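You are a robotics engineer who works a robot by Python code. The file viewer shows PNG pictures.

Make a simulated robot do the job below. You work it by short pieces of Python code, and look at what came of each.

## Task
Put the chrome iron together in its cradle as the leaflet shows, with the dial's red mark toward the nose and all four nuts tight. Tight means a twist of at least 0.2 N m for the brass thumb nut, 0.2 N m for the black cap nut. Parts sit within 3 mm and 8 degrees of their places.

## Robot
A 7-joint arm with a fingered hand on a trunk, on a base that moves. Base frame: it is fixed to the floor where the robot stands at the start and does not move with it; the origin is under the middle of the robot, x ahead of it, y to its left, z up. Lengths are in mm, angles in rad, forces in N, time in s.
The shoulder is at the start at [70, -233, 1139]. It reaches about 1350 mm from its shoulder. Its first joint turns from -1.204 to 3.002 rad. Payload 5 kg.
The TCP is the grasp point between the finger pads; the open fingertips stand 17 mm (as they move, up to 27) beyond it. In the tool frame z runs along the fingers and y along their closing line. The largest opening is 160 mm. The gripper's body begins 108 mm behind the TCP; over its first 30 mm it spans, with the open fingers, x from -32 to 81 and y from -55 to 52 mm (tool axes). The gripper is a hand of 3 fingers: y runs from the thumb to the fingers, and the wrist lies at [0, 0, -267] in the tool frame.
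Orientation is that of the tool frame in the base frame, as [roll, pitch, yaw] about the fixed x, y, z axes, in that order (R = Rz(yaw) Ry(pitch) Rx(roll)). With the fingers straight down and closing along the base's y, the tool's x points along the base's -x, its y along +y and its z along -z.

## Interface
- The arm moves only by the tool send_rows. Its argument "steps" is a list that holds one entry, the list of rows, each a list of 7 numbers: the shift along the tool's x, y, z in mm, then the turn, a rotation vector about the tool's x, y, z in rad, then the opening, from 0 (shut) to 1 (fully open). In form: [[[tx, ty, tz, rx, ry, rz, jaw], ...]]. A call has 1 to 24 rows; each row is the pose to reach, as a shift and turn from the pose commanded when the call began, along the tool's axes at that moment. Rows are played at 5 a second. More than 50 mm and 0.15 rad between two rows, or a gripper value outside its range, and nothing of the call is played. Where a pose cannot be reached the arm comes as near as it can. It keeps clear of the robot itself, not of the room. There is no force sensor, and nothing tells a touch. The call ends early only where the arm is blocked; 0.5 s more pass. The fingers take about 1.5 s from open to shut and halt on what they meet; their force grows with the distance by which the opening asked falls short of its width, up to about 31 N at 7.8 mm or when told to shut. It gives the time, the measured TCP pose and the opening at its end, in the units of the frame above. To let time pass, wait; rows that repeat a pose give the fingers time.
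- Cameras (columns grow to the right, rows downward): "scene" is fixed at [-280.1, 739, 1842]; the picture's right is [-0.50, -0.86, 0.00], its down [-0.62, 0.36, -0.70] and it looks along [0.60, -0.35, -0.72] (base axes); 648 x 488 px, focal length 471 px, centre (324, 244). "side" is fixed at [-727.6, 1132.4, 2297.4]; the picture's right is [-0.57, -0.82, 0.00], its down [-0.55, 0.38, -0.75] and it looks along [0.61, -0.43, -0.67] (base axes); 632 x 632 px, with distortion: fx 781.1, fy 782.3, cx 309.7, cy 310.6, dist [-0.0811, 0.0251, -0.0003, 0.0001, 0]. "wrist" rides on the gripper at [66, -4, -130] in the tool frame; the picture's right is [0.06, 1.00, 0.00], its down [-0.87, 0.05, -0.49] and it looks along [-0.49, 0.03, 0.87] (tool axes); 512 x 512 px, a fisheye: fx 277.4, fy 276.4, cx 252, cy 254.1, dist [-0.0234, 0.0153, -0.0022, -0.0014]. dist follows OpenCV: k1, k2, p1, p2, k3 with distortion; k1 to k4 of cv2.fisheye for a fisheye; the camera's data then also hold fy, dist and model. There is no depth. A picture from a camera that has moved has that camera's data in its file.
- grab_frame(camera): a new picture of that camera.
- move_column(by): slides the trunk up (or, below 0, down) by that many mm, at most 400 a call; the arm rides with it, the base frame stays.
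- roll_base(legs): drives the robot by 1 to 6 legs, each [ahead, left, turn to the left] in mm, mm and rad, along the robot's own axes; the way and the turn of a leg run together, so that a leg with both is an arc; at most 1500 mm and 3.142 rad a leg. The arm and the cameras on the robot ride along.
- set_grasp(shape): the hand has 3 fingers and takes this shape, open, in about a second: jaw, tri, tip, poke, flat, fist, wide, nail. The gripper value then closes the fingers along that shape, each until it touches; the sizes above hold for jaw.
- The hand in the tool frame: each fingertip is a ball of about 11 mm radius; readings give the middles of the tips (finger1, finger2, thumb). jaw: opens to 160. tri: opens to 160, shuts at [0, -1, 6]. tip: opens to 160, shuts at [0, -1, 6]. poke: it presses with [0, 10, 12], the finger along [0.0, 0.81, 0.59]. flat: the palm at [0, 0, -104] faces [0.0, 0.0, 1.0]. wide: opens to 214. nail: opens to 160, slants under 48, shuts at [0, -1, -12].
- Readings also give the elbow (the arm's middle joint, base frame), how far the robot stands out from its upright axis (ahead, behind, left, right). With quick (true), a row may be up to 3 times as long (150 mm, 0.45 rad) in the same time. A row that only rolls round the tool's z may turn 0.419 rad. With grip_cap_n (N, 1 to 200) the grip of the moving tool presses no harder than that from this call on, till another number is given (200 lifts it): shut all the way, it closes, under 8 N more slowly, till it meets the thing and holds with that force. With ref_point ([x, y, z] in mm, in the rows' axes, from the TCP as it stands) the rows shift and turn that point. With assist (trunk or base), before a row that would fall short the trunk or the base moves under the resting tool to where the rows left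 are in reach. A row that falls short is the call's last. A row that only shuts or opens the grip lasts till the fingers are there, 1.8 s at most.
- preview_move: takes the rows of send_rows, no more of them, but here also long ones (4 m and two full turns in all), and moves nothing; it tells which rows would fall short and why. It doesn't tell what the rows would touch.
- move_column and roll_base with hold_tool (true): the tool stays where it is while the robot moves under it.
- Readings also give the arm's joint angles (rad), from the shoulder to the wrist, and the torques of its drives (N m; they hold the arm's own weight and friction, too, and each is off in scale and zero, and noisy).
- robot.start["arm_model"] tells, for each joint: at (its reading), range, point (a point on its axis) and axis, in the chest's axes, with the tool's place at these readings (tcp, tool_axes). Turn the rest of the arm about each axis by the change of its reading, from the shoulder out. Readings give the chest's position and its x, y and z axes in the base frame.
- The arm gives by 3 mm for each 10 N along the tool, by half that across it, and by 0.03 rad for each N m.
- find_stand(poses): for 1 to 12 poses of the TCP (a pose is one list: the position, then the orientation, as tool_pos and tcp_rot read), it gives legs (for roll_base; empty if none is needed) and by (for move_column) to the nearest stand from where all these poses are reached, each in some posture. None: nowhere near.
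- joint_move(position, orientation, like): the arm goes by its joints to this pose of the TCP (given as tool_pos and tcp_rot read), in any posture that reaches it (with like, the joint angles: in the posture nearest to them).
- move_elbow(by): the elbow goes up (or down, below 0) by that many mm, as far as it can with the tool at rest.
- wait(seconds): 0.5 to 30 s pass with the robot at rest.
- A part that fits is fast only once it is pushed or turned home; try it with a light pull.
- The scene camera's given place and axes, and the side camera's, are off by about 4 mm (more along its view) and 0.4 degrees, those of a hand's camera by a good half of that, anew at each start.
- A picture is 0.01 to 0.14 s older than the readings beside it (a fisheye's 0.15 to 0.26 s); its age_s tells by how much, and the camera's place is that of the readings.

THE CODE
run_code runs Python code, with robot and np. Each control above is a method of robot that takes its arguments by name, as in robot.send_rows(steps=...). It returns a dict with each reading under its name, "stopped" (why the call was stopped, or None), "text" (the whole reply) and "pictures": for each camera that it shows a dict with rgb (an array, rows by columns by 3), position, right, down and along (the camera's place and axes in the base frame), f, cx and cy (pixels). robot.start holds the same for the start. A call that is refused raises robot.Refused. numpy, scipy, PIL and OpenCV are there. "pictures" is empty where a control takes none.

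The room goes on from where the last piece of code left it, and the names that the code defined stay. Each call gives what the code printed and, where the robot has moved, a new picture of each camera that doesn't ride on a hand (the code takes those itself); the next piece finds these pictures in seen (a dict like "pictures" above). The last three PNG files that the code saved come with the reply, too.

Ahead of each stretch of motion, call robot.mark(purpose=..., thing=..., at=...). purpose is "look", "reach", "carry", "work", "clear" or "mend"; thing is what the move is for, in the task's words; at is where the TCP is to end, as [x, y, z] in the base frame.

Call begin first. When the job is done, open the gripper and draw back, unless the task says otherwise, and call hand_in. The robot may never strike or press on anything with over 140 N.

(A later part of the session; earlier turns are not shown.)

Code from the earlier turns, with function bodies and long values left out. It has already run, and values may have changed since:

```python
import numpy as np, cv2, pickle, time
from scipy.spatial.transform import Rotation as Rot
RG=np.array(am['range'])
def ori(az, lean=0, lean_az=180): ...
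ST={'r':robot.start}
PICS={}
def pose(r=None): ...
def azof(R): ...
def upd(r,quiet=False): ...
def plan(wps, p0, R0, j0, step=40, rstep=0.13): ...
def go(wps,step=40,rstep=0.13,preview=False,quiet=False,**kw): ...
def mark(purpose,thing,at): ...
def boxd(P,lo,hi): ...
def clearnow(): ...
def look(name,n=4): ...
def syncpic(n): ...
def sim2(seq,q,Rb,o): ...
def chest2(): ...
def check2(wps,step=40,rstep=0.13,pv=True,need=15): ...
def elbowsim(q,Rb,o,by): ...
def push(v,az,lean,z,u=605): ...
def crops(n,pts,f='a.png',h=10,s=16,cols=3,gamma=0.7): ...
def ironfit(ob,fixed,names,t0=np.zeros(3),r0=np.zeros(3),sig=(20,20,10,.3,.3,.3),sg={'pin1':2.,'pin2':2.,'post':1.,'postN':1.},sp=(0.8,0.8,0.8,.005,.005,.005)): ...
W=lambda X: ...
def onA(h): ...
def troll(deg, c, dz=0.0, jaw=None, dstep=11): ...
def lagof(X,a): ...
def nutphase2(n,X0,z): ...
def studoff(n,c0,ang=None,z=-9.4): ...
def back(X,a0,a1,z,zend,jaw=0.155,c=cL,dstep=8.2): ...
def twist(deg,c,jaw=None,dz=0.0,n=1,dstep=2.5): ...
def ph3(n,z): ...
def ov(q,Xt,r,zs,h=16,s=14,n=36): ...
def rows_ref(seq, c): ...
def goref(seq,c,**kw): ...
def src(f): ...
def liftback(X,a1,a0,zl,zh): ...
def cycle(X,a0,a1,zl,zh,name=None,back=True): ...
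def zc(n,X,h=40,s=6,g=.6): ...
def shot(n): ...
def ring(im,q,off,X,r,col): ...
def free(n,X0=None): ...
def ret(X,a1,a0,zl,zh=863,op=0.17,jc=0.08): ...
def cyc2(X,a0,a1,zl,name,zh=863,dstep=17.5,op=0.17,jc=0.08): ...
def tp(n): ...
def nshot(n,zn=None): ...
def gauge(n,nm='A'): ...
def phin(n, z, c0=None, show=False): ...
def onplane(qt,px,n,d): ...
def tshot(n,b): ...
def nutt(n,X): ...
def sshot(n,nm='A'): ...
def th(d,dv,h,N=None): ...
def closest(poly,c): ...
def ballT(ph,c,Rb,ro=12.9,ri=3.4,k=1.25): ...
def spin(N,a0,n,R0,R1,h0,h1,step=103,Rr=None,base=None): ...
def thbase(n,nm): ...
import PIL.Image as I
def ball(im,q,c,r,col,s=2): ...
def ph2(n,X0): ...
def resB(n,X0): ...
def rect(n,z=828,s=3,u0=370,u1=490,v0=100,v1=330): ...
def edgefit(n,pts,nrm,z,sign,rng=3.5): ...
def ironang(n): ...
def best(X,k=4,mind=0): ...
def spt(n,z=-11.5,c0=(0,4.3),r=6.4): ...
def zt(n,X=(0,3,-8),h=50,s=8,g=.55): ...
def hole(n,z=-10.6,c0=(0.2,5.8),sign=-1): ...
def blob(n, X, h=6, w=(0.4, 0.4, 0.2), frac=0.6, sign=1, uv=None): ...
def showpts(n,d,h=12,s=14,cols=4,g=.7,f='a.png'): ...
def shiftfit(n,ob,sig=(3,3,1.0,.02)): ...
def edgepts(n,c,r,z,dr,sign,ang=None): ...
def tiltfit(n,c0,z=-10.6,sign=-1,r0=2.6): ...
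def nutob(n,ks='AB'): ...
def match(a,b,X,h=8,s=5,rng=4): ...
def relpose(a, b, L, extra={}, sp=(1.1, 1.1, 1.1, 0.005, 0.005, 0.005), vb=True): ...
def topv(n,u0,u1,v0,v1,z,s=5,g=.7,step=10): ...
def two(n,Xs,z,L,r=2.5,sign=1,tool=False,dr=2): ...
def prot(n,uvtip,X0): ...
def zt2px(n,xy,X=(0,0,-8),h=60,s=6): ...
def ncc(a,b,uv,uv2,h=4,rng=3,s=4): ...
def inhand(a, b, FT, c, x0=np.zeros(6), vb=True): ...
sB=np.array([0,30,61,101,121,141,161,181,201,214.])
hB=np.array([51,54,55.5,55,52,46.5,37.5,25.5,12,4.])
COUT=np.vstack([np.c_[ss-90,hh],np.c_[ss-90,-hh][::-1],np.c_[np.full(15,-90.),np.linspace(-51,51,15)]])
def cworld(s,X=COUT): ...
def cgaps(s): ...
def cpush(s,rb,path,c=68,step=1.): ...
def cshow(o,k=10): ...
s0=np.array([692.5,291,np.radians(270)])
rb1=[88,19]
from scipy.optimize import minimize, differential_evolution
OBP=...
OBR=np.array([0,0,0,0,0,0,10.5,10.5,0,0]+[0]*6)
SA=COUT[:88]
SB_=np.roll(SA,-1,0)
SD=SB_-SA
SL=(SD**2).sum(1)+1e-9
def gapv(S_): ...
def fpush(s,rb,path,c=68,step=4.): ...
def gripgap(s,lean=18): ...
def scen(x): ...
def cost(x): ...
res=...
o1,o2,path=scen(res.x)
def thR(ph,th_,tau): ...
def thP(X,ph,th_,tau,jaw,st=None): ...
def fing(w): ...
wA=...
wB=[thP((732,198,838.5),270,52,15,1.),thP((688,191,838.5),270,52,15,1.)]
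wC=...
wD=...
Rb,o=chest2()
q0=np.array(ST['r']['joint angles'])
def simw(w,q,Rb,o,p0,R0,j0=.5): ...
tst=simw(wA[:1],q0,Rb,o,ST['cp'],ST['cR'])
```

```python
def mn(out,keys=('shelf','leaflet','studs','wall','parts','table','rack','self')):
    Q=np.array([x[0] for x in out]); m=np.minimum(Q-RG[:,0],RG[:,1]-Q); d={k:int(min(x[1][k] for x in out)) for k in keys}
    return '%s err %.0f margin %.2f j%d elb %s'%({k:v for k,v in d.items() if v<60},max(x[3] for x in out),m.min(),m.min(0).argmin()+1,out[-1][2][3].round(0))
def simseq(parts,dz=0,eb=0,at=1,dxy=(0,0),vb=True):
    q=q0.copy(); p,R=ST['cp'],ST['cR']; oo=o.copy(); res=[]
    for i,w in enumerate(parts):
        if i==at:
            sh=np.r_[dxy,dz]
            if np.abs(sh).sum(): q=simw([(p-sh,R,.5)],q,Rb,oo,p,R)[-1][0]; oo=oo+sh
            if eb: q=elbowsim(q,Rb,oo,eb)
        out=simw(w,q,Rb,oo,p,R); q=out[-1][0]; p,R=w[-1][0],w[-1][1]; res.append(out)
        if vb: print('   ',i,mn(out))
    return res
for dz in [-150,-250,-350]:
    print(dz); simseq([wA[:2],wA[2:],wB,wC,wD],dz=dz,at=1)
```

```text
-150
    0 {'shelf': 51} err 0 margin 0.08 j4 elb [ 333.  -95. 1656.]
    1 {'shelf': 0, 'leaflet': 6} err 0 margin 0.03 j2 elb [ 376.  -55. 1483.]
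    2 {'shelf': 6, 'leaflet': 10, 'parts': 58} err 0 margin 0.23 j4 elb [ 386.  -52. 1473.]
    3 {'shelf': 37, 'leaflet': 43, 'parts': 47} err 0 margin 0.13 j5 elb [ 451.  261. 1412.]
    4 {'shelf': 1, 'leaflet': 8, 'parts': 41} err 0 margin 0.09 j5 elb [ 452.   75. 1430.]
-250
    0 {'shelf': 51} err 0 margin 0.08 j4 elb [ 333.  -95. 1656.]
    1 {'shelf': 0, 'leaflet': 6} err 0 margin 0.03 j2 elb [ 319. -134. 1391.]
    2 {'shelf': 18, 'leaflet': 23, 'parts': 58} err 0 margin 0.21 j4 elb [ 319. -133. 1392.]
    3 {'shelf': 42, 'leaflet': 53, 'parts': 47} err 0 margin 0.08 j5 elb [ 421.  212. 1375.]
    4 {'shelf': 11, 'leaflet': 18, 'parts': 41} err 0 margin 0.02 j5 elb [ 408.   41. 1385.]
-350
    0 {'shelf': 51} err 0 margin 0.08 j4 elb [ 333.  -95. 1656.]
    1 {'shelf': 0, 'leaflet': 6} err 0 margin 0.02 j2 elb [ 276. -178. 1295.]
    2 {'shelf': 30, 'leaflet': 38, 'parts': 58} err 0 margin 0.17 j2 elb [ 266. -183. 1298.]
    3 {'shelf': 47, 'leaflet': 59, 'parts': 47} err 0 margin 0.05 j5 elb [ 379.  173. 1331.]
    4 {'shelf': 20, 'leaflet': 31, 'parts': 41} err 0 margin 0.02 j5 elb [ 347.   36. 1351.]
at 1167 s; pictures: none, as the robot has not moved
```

```python
def mkw(L1,L2,L3,ph3=250):
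    wA=[(np.r_[410,205,948],ori(275),.7),(np.r_[470,150,945],ori(315,14,180),.9),thP((580,200,915),268,38,10,1.),thP((660,200,885),270,L1-4,15,1.),thP((732,198,866),270,L1,15,1.)]
    wB=[thP((732,198,838.5),270,L1,15,1.),thP((688,191,838.5),270,L1,15,1.)]
    wC=[thP((690,191,866),270,L1,15,1.),thP((712,300,868),264,L1,18,.8),thP((716,392,866),260,L2,22,.6),thP((716,392,820),260,L2,22,.6)]
    wD=[thP((722,322,820),256,L2,22,.6),thP((714,270,820),ph3+2,L2,22,.6),thP((675,235,820),ph3,(L2+L3)/2,22,.6),thP((655,197,820),ph3,L3,22,.6)]
    return wA,wB,wC,wD
for dz,L1,L2,L3,eb in [(0,60,60,50,0),(0,60,60,50,-120),(-150,58,56,46,0),(-200,55,55,45,0)]:
    print(dz,L1,L2,L3,eb); wA,wB,wC,wD=mkw(L1,L2,L3); simseq([wA[:3],wA[3:],wB,wC,wD],dz=dz,eb=eb,at=1)
```

```text
0 60 60 50 0
    0 {'shelf': 26, 'leaflet': 44} err 0 margin 0.07 j4 elb [ 409.  -26. 1607.]
    1 {'shelf': 7, 'leaflet': 15} err 0 margin 0.14 j4 elb [ 472.   -5. 1507.]
    2 {'shelf': 9, 'leaflet': 10, 'studs': 38, 'parts': 49} err 0 margin 0.34 j4 elb [ 481.  -18. 1475.]
    3 {'shelf': 31, 'leaflet': 33, 'studs': 50, 'parts': 49} err 16 margin 0.02 j1 elb [ 466.  363. 1442.]
    4 {'shelf': 38, 'leaflet': 40, 'studs': 37, 'parts': 34} err 14 margin 0.02 j1 elb [ 505.  208. 1461.]
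0 60 60 50 -120
    0 {'shelf': 26, 'leaflet': 44} err 0 margin 0.07 j4 elb [ 409.  -26. 1607.]
    1 {'shelf': 7, 'leaflet': 15} err 0 margin 0.15 j4 elb [ 442. -129. 1445.]
    2 {'shelf': 10, 'leaflet': 16, 'studs': 38, 'parts': 49} err 0 margin 0.34 j4 elb [ 450. -123. 1431.]
    3 {'shelf': 30, 'leaflet': 31, 'studs': 50, 'parts': 49} err 16 margin 0.02 j1 elb [ 469.  359. 1441.]
    4 {'shelf': 36, 'leaflet': 38, 'studs': 37, 'parts': 34} err 13 margin 0.02 j1 elb [ 508.  196. 1456.]
-150 58 56 46 0
    0 {'shelf': 26, 'leaflet': 44} err 0 margin 0.07 j4 elb [ 409.  -26. 1607.]
    1 {'shelf': 21, 'leaflet': 26} err 0 margin 0.08 j4 elb [ 384.  -33. 1485.]
    2 {'shelf': 21, 'leaflet': 29, 'studs': 45, 'parts': 51} err 0 margin 0.21 j4 elb [ 398.  -30. 1470.]
    3 {'shelf': 55, 'leaflet': 56, 'studs': 58, 'parts': 42} err 0 margin 0.12 j5 elb [ 453.  265. 1407.]
    4 {'shelf': 41, 'leaflet': 42, 'studs': 55, 'parts': 37} err 0 margin 0.11 j5 elb [ 450.  100. 1438.]
-200 55 55 45 0
    0 {'shelf': 26, 'leaflet': 44} err 0 margin 0.07 j4 elb [ 409.  -26. 1607.]
    1 {'shelf': 22, 'leaflet': 25} err 0 margin 0.05 j2 elb [ 347.  -83. 1449.]
    2 {'shelf': 20, 'leaflet': 26, 'studs': 57, 'parts': 55} err 0 margin 0.20 j4 elb [ 355.  -79. 1443.]
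    3 {'shelf': 52, 'leaflet': 58, 'parts': 43} err 0 margin 0.14 j5 elb [ 433.  244. 1400.]
    4 {'shelf': 48, 'leaflet': 50, 'studs': 59, 'parts': 38} err 0 margin 0.12 j5 elb [ 419.   81. 1431.]
at 1167 s; pictures: none, as the robot has not moved
```

```python
wA,wB,wC,wD=mkw(58,56,46)
ok=check2(wA[:3],rstep=.145)
if ok:
    mark('reach','chrome cover',wB[0][0])
    go(wA[:3],quiet=True,rstep=.145,grip_cap_n=200)
    r=upd(robot.move_column(by=-150.,hold_tool=True)); print(r['stopped'])
    look('y0',2); print(pose()[0]-ST['cp'],ST['r']['fingertips'],ST['r']['joint angles'],clearnow())
    im=cv2.resize(PICS['y0']['rgb'].astype(np.uint8),(1024,1024),interpolation=cv2.INTER_CUBIC); I.fromarray((255*(im/255.)**.8).astype(np.uint8)).save('y0.png')
```

```text
sim q [-0.01  2.22 -0.92  2.39 -0.74 -0.71 -1.46] elb [ 409.  -26. 1607.] err 0.0 {'shelf': 26, 'studs': 76, 'leaflet': 44} margin 0.07 j4
15 rows: every row is in reach
t 1173.4 p [572.22 114.74 933.5 ] az 5.67 z [0.609, -0.167, -0.775] open 158.7 stop None
   q [0.143, 2.515, -0.897, 2.449, -0.737, -0.417, -1.504] elb [ 273.  -34. 1586.] chest z 1149.6 tq [6.21, 33.82, 7.05, -7.12, -0.84, -1.11, 0.15]
None
   clearance {'wrist': 105, 'j5': 144, 'fore': 140, 'hand': 79, 'rack': 585} wrist [ 409.  159. 1139.] j5 [ 386.  179. 1229.]
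[-1.48  2.78 -1.51] [[14.4, 90.9, 6.6], [-14.5, 90.4, 6.5], [-0.3, -92.3, 3.8]] [0.143, 2.515, -0.899, 2.449, -0.737, -0.417, -1.504] None
at 1174 s; pictures: scene, side, y0.png
```

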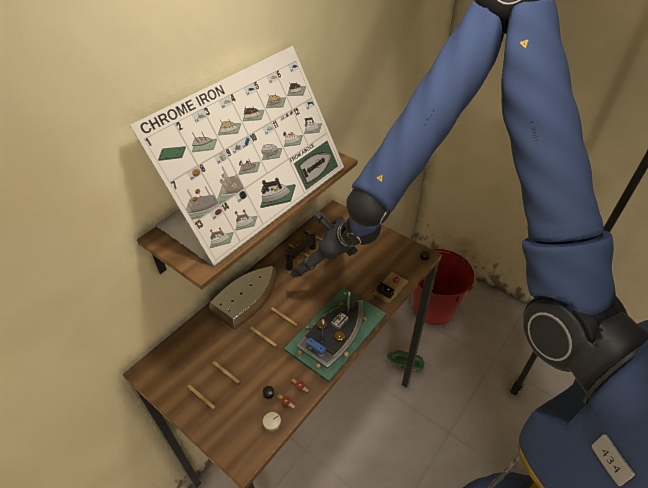

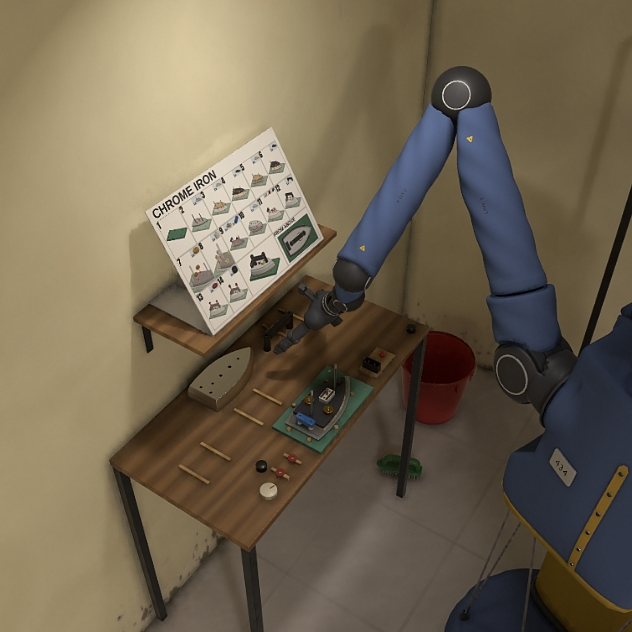

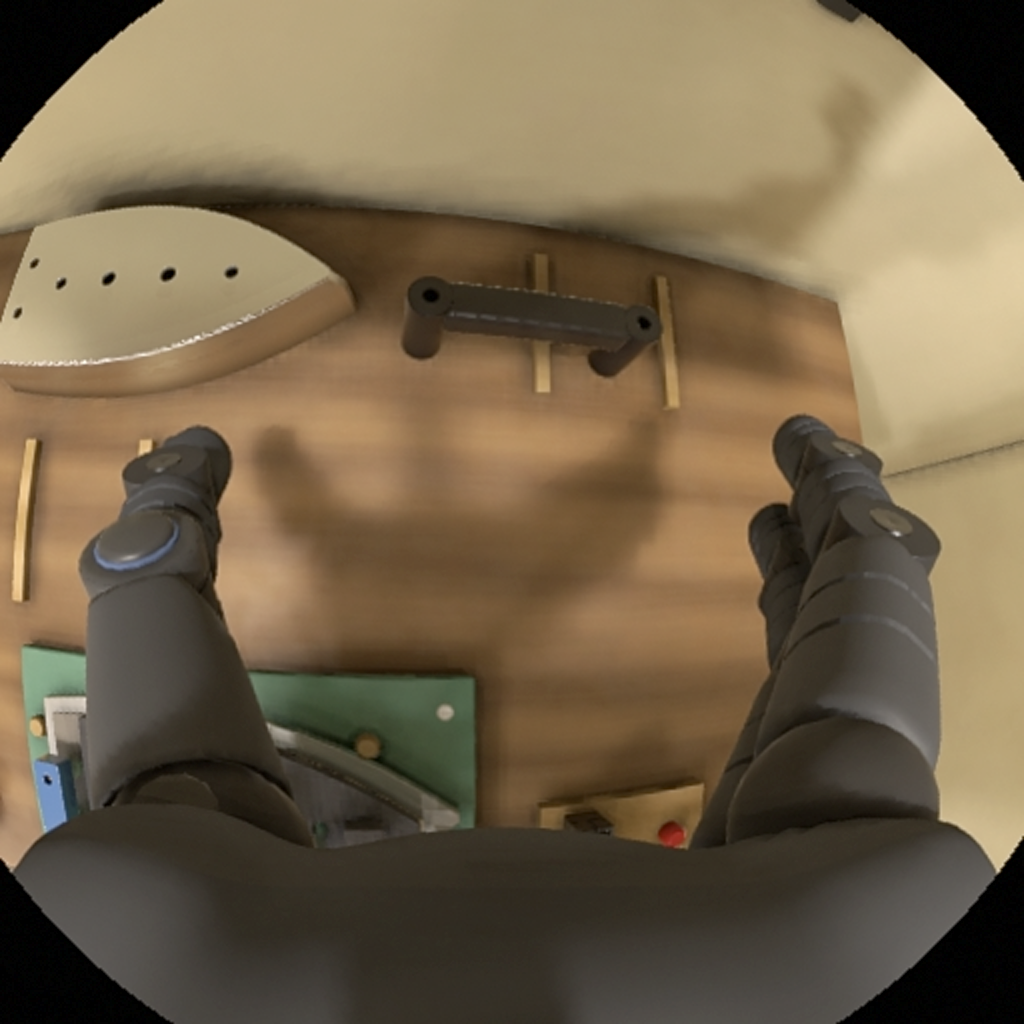

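```python
import inspect,time
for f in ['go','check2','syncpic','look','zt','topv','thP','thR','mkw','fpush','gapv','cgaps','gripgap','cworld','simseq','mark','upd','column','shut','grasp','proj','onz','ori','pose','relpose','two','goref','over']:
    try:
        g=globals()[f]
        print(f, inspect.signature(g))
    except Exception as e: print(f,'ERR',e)
print(np.round(COUT,1))
for n,w in zip('ABCD',(wA,wB,wC,wD)):
    print(n)
    for x in w: print('  ',np.round(x[0],1),round(azof(x[1]),1),np.round(x[1][:,2],2),x[2:])
```

```text
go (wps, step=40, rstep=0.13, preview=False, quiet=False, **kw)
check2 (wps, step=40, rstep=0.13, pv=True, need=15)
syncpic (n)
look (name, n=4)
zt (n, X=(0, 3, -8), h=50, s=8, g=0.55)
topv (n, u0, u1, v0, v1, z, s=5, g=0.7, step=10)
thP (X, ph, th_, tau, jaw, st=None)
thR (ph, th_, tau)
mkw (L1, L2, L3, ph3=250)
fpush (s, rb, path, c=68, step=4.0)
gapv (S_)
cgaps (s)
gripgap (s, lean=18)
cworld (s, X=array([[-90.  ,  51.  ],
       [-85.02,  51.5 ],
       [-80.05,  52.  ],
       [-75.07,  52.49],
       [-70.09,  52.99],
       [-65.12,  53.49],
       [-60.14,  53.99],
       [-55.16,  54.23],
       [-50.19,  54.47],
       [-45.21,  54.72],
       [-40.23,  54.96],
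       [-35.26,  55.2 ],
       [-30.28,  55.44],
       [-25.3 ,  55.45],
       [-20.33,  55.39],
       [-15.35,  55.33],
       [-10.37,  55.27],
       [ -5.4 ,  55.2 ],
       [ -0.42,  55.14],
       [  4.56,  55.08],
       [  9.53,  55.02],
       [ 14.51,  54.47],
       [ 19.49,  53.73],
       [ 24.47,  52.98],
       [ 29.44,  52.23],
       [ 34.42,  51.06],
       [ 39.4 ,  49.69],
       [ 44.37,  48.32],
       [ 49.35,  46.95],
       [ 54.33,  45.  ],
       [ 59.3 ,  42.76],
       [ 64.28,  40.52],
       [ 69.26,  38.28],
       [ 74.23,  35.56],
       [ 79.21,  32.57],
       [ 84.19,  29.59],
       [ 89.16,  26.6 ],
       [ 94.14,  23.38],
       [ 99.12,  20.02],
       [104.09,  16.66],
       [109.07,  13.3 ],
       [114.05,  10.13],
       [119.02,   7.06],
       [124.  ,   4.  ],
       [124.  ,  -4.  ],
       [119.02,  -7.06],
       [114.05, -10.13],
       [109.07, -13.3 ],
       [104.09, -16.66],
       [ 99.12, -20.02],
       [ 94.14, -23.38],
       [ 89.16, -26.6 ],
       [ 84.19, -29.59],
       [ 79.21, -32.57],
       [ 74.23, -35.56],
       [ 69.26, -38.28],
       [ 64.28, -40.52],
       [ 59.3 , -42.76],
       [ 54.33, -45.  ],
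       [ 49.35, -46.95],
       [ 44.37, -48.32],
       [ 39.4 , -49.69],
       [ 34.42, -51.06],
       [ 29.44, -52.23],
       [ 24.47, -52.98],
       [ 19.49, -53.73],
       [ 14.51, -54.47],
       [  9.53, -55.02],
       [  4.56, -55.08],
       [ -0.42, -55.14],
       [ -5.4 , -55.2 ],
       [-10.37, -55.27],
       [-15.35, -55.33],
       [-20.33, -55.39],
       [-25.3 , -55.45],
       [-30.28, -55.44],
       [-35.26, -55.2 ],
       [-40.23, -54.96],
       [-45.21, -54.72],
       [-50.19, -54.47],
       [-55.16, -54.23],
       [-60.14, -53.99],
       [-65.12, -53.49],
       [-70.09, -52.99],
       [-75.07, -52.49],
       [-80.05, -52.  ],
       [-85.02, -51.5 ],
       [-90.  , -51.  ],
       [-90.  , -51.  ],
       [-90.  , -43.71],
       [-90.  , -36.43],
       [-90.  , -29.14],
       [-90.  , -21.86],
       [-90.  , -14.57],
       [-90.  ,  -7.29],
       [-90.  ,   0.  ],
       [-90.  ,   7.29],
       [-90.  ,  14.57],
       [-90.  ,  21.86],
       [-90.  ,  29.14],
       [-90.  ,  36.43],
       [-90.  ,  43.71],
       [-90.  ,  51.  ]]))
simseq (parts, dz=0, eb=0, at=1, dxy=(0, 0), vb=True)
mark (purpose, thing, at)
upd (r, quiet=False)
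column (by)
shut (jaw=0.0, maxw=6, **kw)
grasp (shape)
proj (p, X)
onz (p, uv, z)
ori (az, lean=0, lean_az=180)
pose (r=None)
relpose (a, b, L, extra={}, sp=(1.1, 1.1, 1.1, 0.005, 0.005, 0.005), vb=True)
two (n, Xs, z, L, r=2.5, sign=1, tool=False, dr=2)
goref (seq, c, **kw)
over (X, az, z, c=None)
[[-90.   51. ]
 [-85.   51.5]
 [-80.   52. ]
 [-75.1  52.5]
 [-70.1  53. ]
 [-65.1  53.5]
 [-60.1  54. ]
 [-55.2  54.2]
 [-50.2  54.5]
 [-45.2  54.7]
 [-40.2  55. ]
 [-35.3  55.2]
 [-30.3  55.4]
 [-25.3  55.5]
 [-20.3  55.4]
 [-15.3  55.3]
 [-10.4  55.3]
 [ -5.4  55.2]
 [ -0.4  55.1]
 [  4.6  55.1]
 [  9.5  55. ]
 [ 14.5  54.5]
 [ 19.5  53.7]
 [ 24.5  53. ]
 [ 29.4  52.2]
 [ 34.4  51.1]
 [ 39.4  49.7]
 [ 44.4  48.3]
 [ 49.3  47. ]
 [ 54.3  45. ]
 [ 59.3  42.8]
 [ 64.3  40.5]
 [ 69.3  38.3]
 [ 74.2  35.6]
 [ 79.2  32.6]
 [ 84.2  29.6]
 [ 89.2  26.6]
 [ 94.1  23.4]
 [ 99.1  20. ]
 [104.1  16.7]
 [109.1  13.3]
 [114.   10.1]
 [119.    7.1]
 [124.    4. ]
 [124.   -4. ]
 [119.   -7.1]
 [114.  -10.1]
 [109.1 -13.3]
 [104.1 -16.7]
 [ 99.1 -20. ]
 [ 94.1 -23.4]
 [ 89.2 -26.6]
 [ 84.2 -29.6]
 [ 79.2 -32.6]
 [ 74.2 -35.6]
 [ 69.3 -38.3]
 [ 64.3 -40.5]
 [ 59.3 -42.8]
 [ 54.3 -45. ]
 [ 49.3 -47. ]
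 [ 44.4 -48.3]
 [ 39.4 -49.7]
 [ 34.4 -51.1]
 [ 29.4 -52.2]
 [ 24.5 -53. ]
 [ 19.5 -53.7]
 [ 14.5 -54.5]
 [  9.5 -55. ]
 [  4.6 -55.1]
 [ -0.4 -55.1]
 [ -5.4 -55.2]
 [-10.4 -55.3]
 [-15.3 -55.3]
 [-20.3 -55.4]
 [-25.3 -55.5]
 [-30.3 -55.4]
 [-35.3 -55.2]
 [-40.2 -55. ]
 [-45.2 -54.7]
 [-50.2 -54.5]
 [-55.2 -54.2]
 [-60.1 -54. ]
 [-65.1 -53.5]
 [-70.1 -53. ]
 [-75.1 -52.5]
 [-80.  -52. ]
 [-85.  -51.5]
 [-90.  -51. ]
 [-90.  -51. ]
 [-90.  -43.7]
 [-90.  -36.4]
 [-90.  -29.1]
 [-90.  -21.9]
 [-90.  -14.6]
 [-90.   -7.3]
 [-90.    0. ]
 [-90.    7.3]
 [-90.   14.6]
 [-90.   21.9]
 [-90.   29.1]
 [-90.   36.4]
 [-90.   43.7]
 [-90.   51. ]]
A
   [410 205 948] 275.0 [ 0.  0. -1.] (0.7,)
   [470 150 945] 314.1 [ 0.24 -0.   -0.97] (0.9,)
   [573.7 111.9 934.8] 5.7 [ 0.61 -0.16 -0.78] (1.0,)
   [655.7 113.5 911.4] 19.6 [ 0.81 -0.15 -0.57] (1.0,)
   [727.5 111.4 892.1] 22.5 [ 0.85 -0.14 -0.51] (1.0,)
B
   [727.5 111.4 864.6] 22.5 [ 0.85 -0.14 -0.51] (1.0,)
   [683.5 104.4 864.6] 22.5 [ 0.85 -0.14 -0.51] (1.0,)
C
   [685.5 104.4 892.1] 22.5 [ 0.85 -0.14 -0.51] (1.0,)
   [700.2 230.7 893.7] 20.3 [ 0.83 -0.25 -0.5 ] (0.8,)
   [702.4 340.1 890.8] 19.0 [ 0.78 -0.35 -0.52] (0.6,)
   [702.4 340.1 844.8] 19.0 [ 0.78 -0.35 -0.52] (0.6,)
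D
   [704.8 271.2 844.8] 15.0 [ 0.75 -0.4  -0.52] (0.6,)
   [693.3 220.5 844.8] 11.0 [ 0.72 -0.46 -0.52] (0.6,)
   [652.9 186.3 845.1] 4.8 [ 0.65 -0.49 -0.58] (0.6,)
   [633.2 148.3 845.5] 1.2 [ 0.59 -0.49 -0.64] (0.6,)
at 1174 s; pictures: none, as the robot has not moved
```

```python
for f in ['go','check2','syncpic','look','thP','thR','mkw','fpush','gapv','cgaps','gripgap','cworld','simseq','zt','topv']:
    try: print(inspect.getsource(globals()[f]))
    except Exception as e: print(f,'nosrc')
I.fromarray(PICS['y0']['rgb']).resize((1024,1024)).save('a.png')
r=robot.grab_frame(camera='scene'); I.fromarray(r['pictures']['scene']['rgb']).resize((1296,976)).save('b.png')
I.fromarray(PICS['L5']['rgb']).resize((1024,1024)).save('c.png')
```

```text
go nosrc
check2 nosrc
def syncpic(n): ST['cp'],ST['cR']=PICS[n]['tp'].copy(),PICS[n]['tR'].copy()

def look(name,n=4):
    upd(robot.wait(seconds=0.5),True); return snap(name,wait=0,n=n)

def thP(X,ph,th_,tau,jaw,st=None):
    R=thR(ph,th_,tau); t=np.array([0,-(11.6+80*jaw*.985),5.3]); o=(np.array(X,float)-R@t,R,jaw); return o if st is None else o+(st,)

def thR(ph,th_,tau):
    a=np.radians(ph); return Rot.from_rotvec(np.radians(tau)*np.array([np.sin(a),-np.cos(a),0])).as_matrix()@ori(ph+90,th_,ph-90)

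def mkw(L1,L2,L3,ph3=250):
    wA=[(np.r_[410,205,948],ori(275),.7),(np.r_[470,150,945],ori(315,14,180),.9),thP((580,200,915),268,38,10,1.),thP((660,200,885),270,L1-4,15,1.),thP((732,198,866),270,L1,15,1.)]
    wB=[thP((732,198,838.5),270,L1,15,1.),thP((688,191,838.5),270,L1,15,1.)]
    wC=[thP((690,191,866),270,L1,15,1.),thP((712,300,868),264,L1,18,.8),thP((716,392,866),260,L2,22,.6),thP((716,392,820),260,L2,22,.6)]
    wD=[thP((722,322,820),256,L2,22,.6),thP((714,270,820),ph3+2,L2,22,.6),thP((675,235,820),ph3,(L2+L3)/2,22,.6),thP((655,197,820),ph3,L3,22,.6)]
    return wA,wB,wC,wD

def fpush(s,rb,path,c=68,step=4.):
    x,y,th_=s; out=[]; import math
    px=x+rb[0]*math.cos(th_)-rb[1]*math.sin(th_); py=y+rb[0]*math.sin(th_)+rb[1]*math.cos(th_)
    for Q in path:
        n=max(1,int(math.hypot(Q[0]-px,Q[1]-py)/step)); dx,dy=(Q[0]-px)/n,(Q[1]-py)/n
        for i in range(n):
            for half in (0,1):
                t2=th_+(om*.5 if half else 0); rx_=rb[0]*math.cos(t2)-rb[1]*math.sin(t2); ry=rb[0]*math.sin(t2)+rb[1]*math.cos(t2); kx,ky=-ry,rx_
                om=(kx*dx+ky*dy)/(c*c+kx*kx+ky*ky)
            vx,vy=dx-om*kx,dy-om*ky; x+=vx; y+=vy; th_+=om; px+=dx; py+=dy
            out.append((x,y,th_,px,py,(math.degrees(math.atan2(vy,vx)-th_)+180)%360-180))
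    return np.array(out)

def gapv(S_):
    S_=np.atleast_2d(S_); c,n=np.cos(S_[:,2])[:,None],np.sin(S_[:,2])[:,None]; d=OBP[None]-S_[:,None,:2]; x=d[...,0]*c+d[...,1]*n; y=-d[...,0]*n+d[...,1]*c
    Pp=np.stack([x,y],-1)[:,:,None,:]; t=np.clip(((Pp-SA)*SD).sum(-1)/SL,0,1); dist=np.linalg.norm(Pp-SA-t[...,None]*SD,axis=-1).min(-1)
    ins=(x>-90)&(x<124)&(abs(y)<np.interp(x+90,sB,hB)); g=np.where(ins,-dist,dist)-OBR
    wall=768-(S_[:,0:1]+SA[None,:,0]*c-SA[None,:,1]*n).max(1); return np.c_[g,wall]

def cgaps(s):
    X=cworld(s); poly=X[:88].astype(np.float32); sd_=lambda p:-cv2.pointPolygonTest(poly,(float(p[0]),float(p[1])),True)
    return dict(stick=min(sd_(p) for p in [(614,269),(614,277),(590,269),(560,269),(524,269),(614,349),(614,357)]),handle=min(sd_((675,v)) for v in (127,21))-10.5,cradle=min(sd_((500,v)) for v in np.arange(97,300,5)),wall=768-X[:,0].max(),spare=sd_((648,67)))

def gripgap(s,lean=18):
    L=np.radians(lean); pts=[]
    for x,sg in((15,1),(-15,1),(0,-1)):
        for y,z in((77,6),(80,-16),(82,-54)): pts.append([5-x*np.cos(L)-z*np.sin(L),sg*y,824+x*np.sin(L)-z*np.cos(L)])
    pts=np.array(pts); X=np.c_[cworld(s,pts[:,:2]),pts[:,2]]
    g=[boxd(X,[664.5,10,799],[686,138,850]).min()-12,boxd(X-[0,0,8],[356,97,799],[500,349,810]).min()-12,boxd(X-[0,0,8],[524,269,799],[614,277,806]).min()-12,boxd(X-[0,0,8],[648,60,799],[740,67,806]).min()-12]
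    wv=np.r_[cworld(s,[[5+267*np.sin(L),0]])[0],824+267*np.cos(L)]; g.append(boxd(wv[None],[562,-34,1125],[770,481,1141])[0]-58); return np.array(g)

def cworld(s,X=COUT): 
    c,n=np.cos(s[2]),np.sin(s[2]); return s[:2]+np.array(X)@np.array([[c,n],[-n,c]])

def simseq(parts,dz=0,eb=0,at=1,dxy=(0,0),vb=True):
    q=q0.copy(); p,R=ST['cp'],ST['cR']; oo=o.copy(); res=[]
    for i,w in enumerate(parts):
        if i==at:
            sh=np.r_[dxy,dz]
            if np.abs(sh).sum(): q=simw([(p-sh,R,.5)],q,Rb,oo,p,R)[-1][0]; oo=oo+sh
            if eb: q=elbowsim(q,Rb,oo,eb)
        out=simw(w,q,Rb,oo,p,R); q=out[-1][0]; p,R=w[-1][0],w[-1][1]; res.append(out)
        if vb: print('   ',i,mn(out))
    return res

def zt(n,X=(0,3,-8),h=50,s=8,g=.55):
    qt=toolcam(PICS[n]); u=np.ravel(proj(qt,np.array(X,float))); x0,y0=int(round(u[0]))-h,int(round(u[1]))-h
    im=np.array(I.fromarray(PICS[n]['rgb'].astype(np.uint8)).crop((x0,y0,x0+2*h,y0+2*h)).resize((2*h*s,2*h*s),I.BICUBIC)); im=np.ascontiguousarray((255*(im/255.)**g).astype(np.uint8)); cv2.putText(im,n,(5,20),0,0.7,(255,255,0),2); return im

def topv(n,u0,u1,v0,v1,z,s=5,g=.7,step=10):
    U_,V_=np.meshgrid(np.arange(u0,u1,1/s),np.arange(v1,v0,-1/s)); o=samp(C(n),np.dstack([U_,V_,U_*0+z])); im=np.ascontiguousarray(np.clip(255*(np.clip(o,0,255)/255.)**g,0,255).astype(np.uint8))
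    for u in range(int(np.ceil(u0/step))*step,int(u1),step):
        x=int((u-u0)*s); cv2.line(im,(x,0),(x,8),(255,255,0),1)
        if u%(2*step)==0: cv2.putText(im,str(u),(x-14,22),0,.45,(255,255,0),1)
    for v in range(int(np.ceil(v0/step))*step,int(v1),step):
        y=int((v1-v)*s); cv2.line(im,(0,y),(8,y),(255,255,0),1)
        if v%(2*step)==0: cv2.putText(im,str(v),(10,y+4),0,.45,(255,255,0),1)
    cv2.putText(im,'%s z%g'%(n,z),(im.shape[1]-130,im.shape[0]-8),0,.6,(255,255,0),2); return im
at 1174 s; pictures: a.png, b.png, c.png
```

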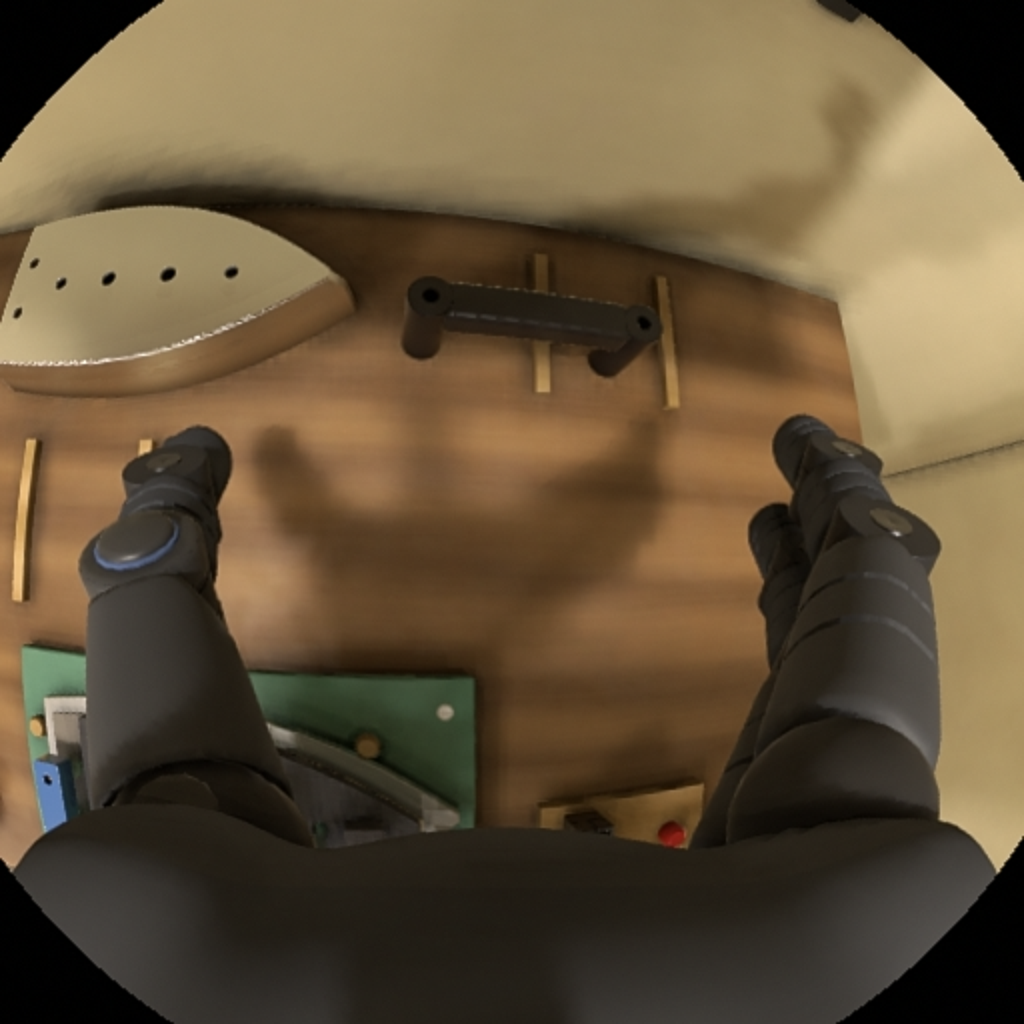

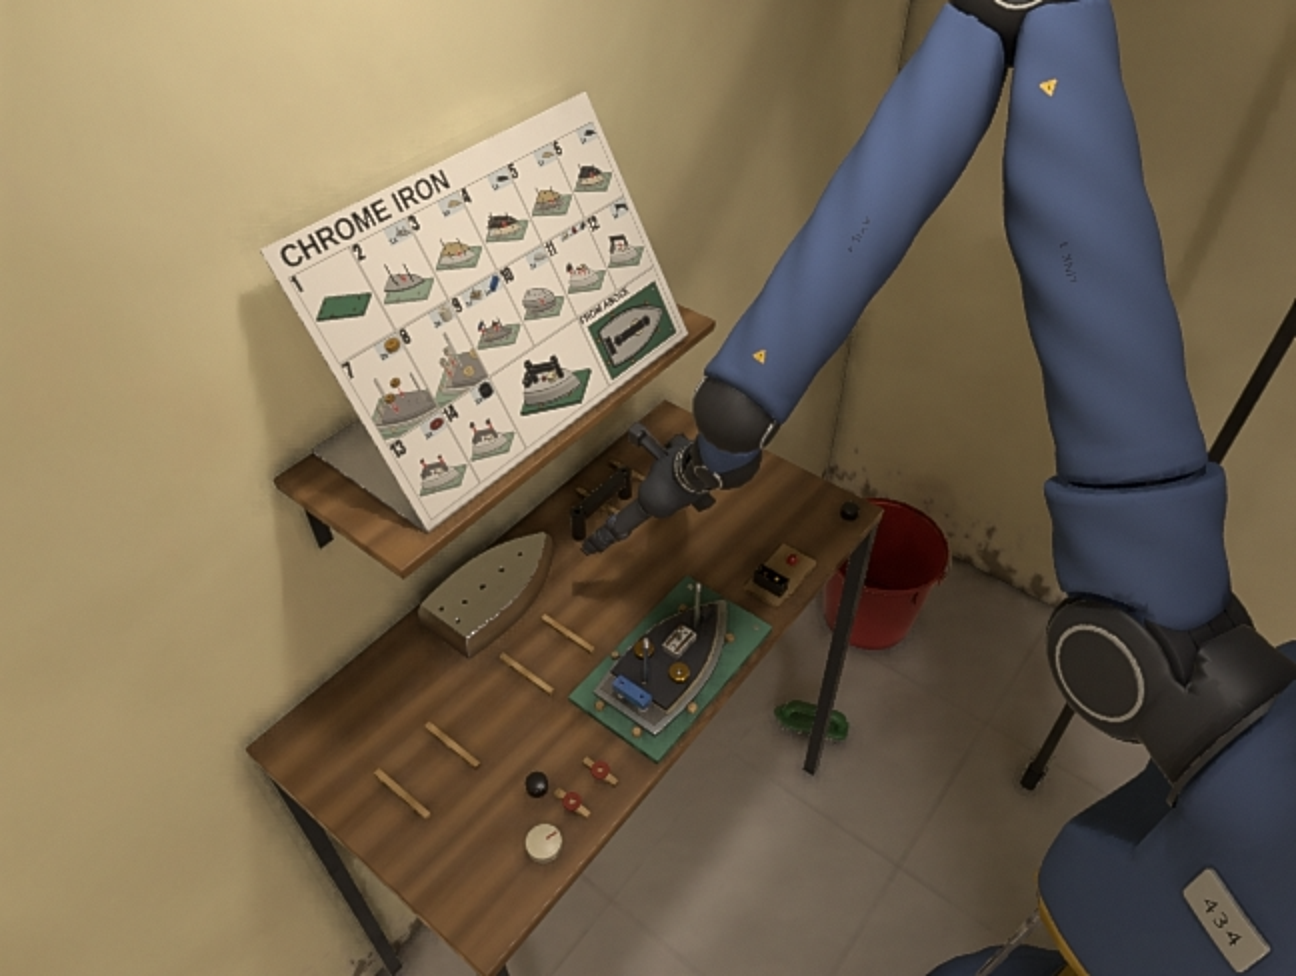

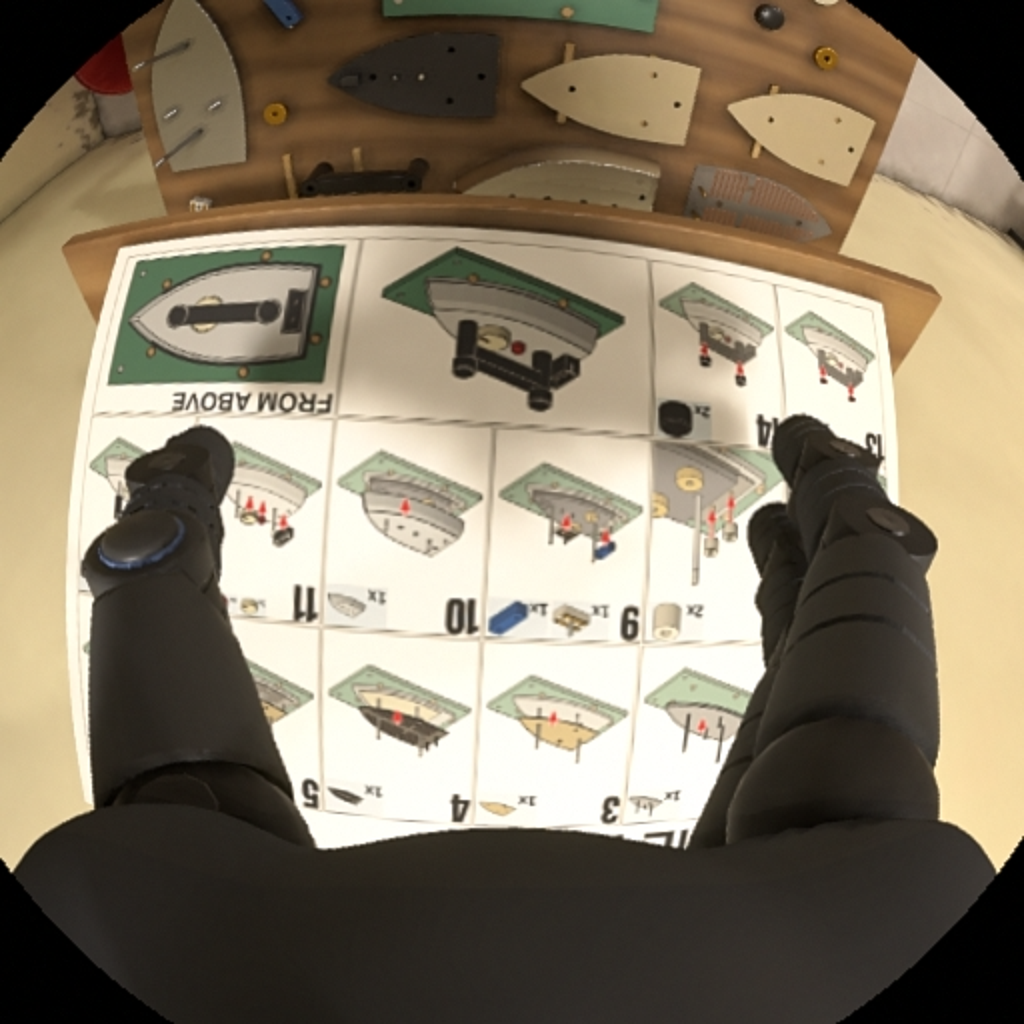

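```python
s0=np.array([692.5,291,np.radians(270)])
a=topv('y0',600,780,100,400,835.4,s=3,step=20); b=topv('y0',600,780,100,400,799.5,s=3,step=20)
for im in (a,b):
    X=cworld(s0)[:88]
    for p in X: cv2.circle(im,(int((p[0]-600)*3),int((400-p[1])*3)),1,(255,0,0),-1)
I.fromarray(np.hstack([a,b])).save('a.png')
syncpic('y0'); Rb,o=chest2(); print(o, pose()[0], ST.keys())
print(check2(wA[3:]+wB))
```

```text
[-264.28  175.21 1143.4 ] [572.18 114.64 933.3 ] dict_keys(['r', 'cp', 'cR', 'jaw'])
sim q [ 0.02  2.25 -0.99  2.3  -0.65 -0.98 -1.66] elb [ 395.  -28. 1472.] err 0.0 {'wall': 84, 'shelf': 21, 'studs': 45, 'parts': 51, 'leaflet': 26} margin 0.08 j4
8 rows: every row is in reach
True
at 1174 s; pictures: scene, side, a.png
```

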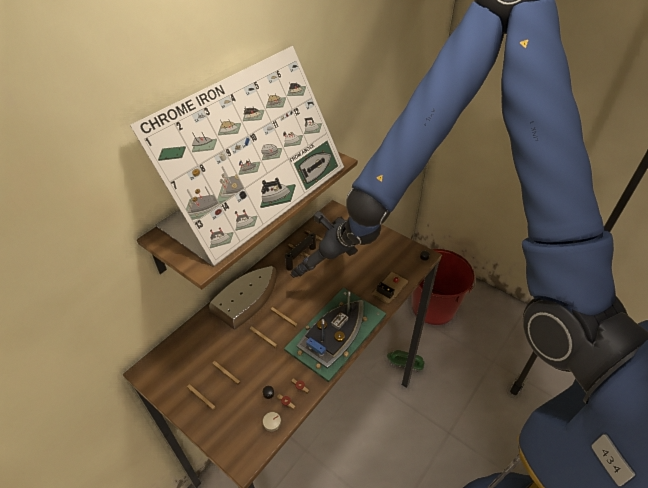

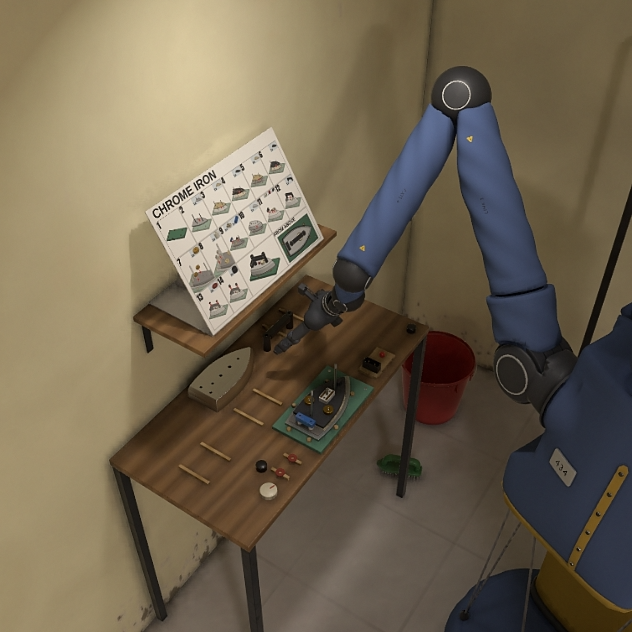

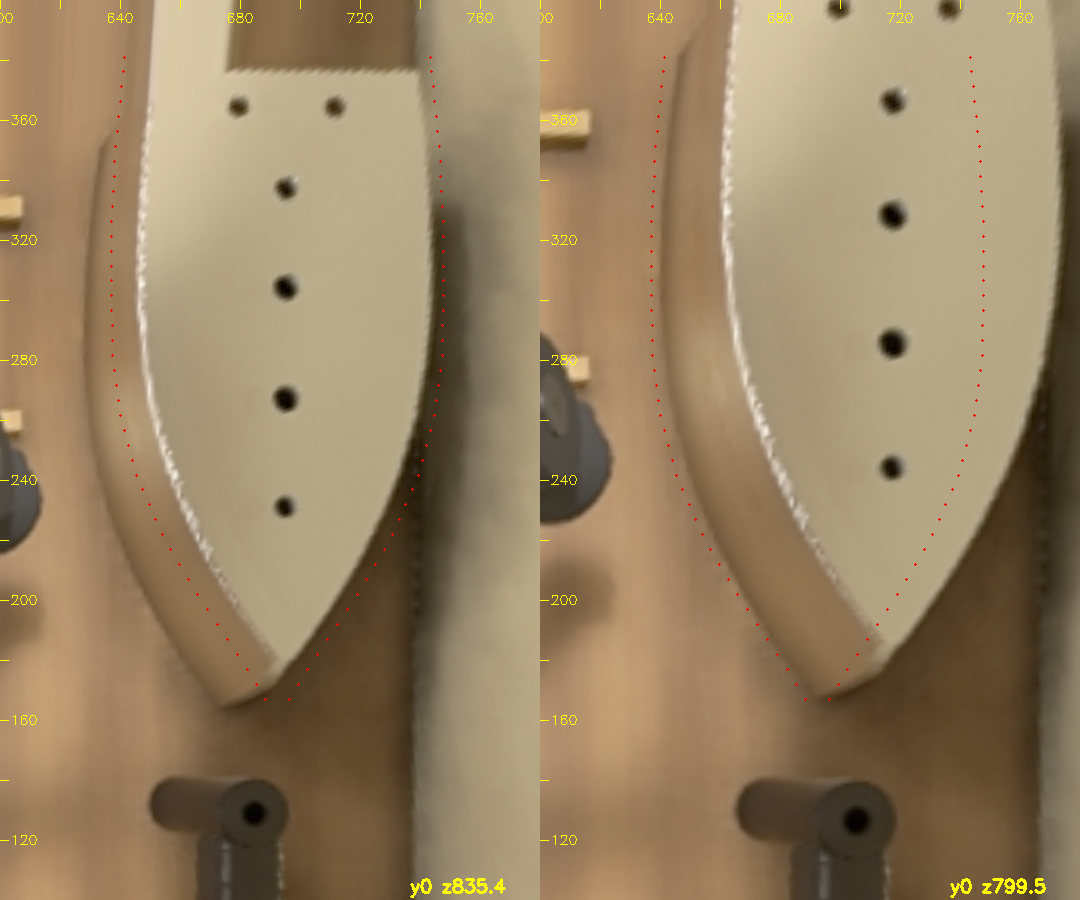

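```python
mark('reach','chrome cover',wA[-1][0])
go(wA[3:],step=35)
look('y1')
print(pose()[0], ST['r']['joints'] if 'joints' in ST['r'] else ST['r'].keys())
I.fromarray(PICS['y1']['rgb']).resize((1024,1024)).save('a.png')
```

```text
t 1175.6 p [728.37 111.66 893.  ] az 22.63 z [0.847, -0.13, -0.515] open 158.7 stop None
   q [0.197, 2.225, -1.009, 2.227, -0.695, -0.899, -1.798] elb [ 372.  -83. 1462.] chest z 1148.0 tq [7.81, 42.81, 10.03, -5.5, -0.32, -1.39, 0.18]
   meas-cmd [0.87 0.25 0.89] [0.13 0.17 0.39]
[727.55 111.76 890.9 ] dict_keys(['stopped', 'text', 'clock', 'tool_pos', 'tcp_rot', 'opening', 'shape', 'fingertips', 'joint angles', 'joint torques', 'elbow', 'trunk travel left (down, up)', 'robot x, y, heading', 'stands out', 'chest position', 'chest axes', 'pictures'])
at 1176 s; pictures: scene, side, a.png
```

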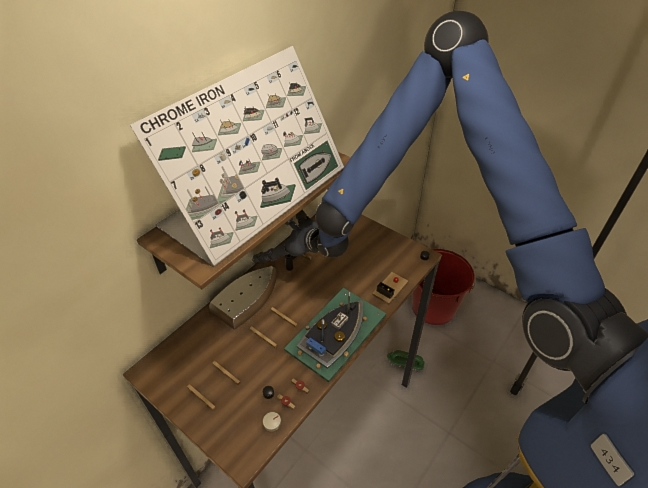

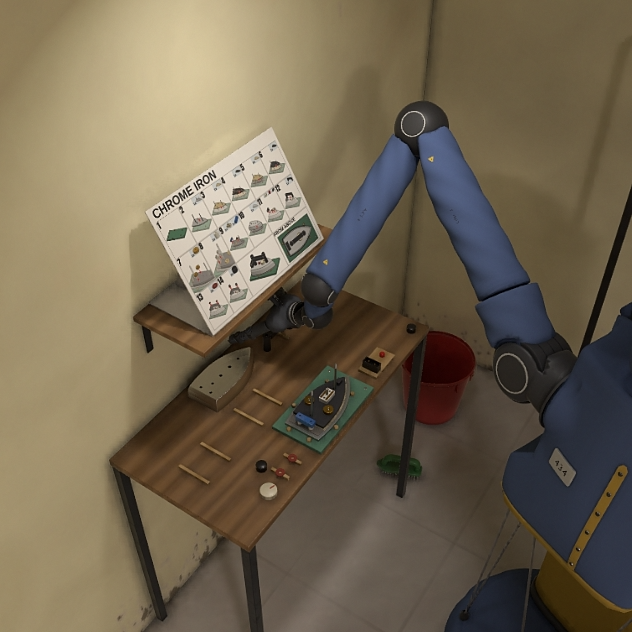

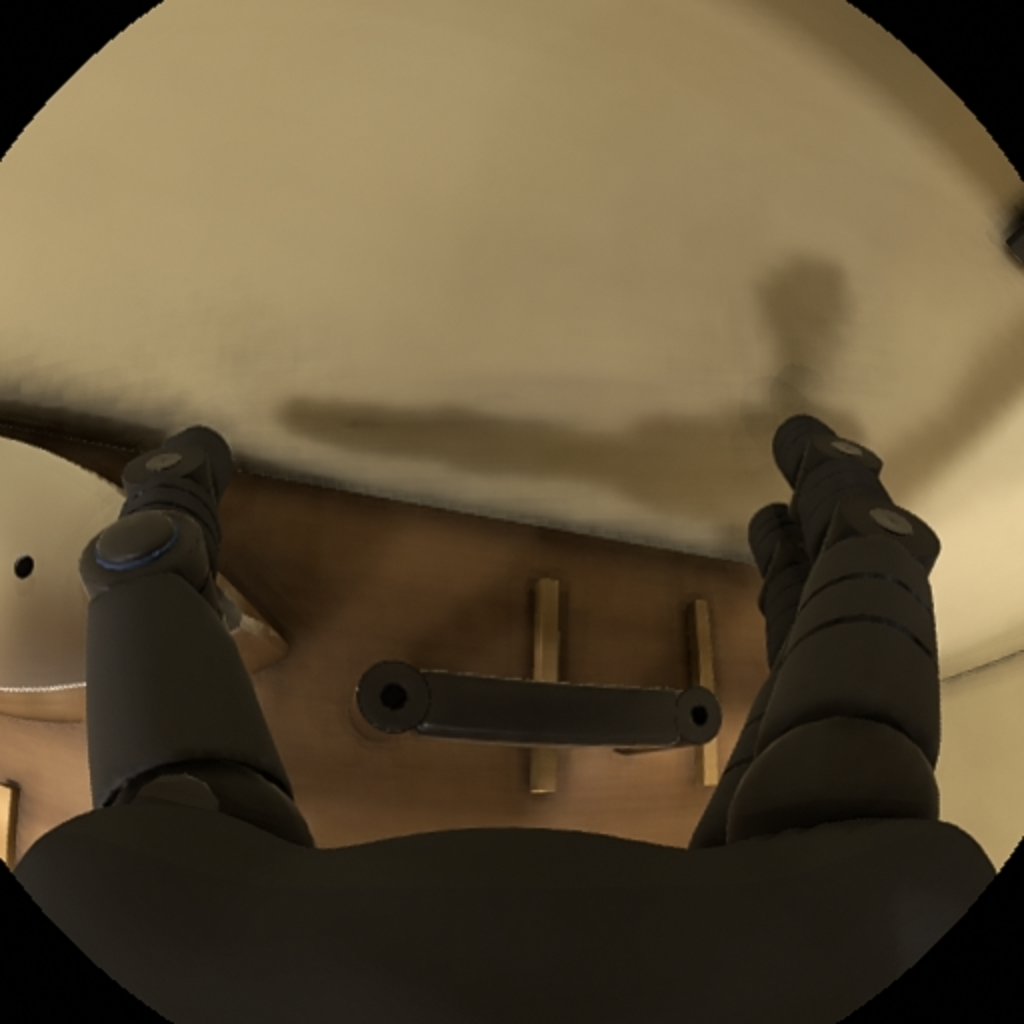

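```python
mark('work','chrome cover',wB[-1][0])
go([wB[0]+(14,),wB[1]+(9,)])
look('y2')
I.fromarray(PICS['y2']['rgb']).resize((1024,1024)).save('a.png')
a=topv('y2',560,780,80,400,835.4,s=3,step=20); b=topv('y1',560,780,80,400,835.4,s=3,step=20)
I.fromarray(np.hstack([b,a])).save('b.png')
```

```text
t 1178.0 p [684.27 103.88 865.  ] az 22.29 z [0.848, -0.128, -0.514] open 158.7 stop None
   q [0.178, 2.201, -1.042, 2.302, -0.712, -0.998, -1.726] elb [ 385.  -79. 1454.] chest z 1148.0 tq [7.29, 42.14, 9.43, -3.92, -0.27, -1.37, 0.13]
   meas-cmd [ 0.77 -0.53  0.39] [0.4  0.1  0.38]
at 1179 s; pictures: scene, side, a.png, b.png
```

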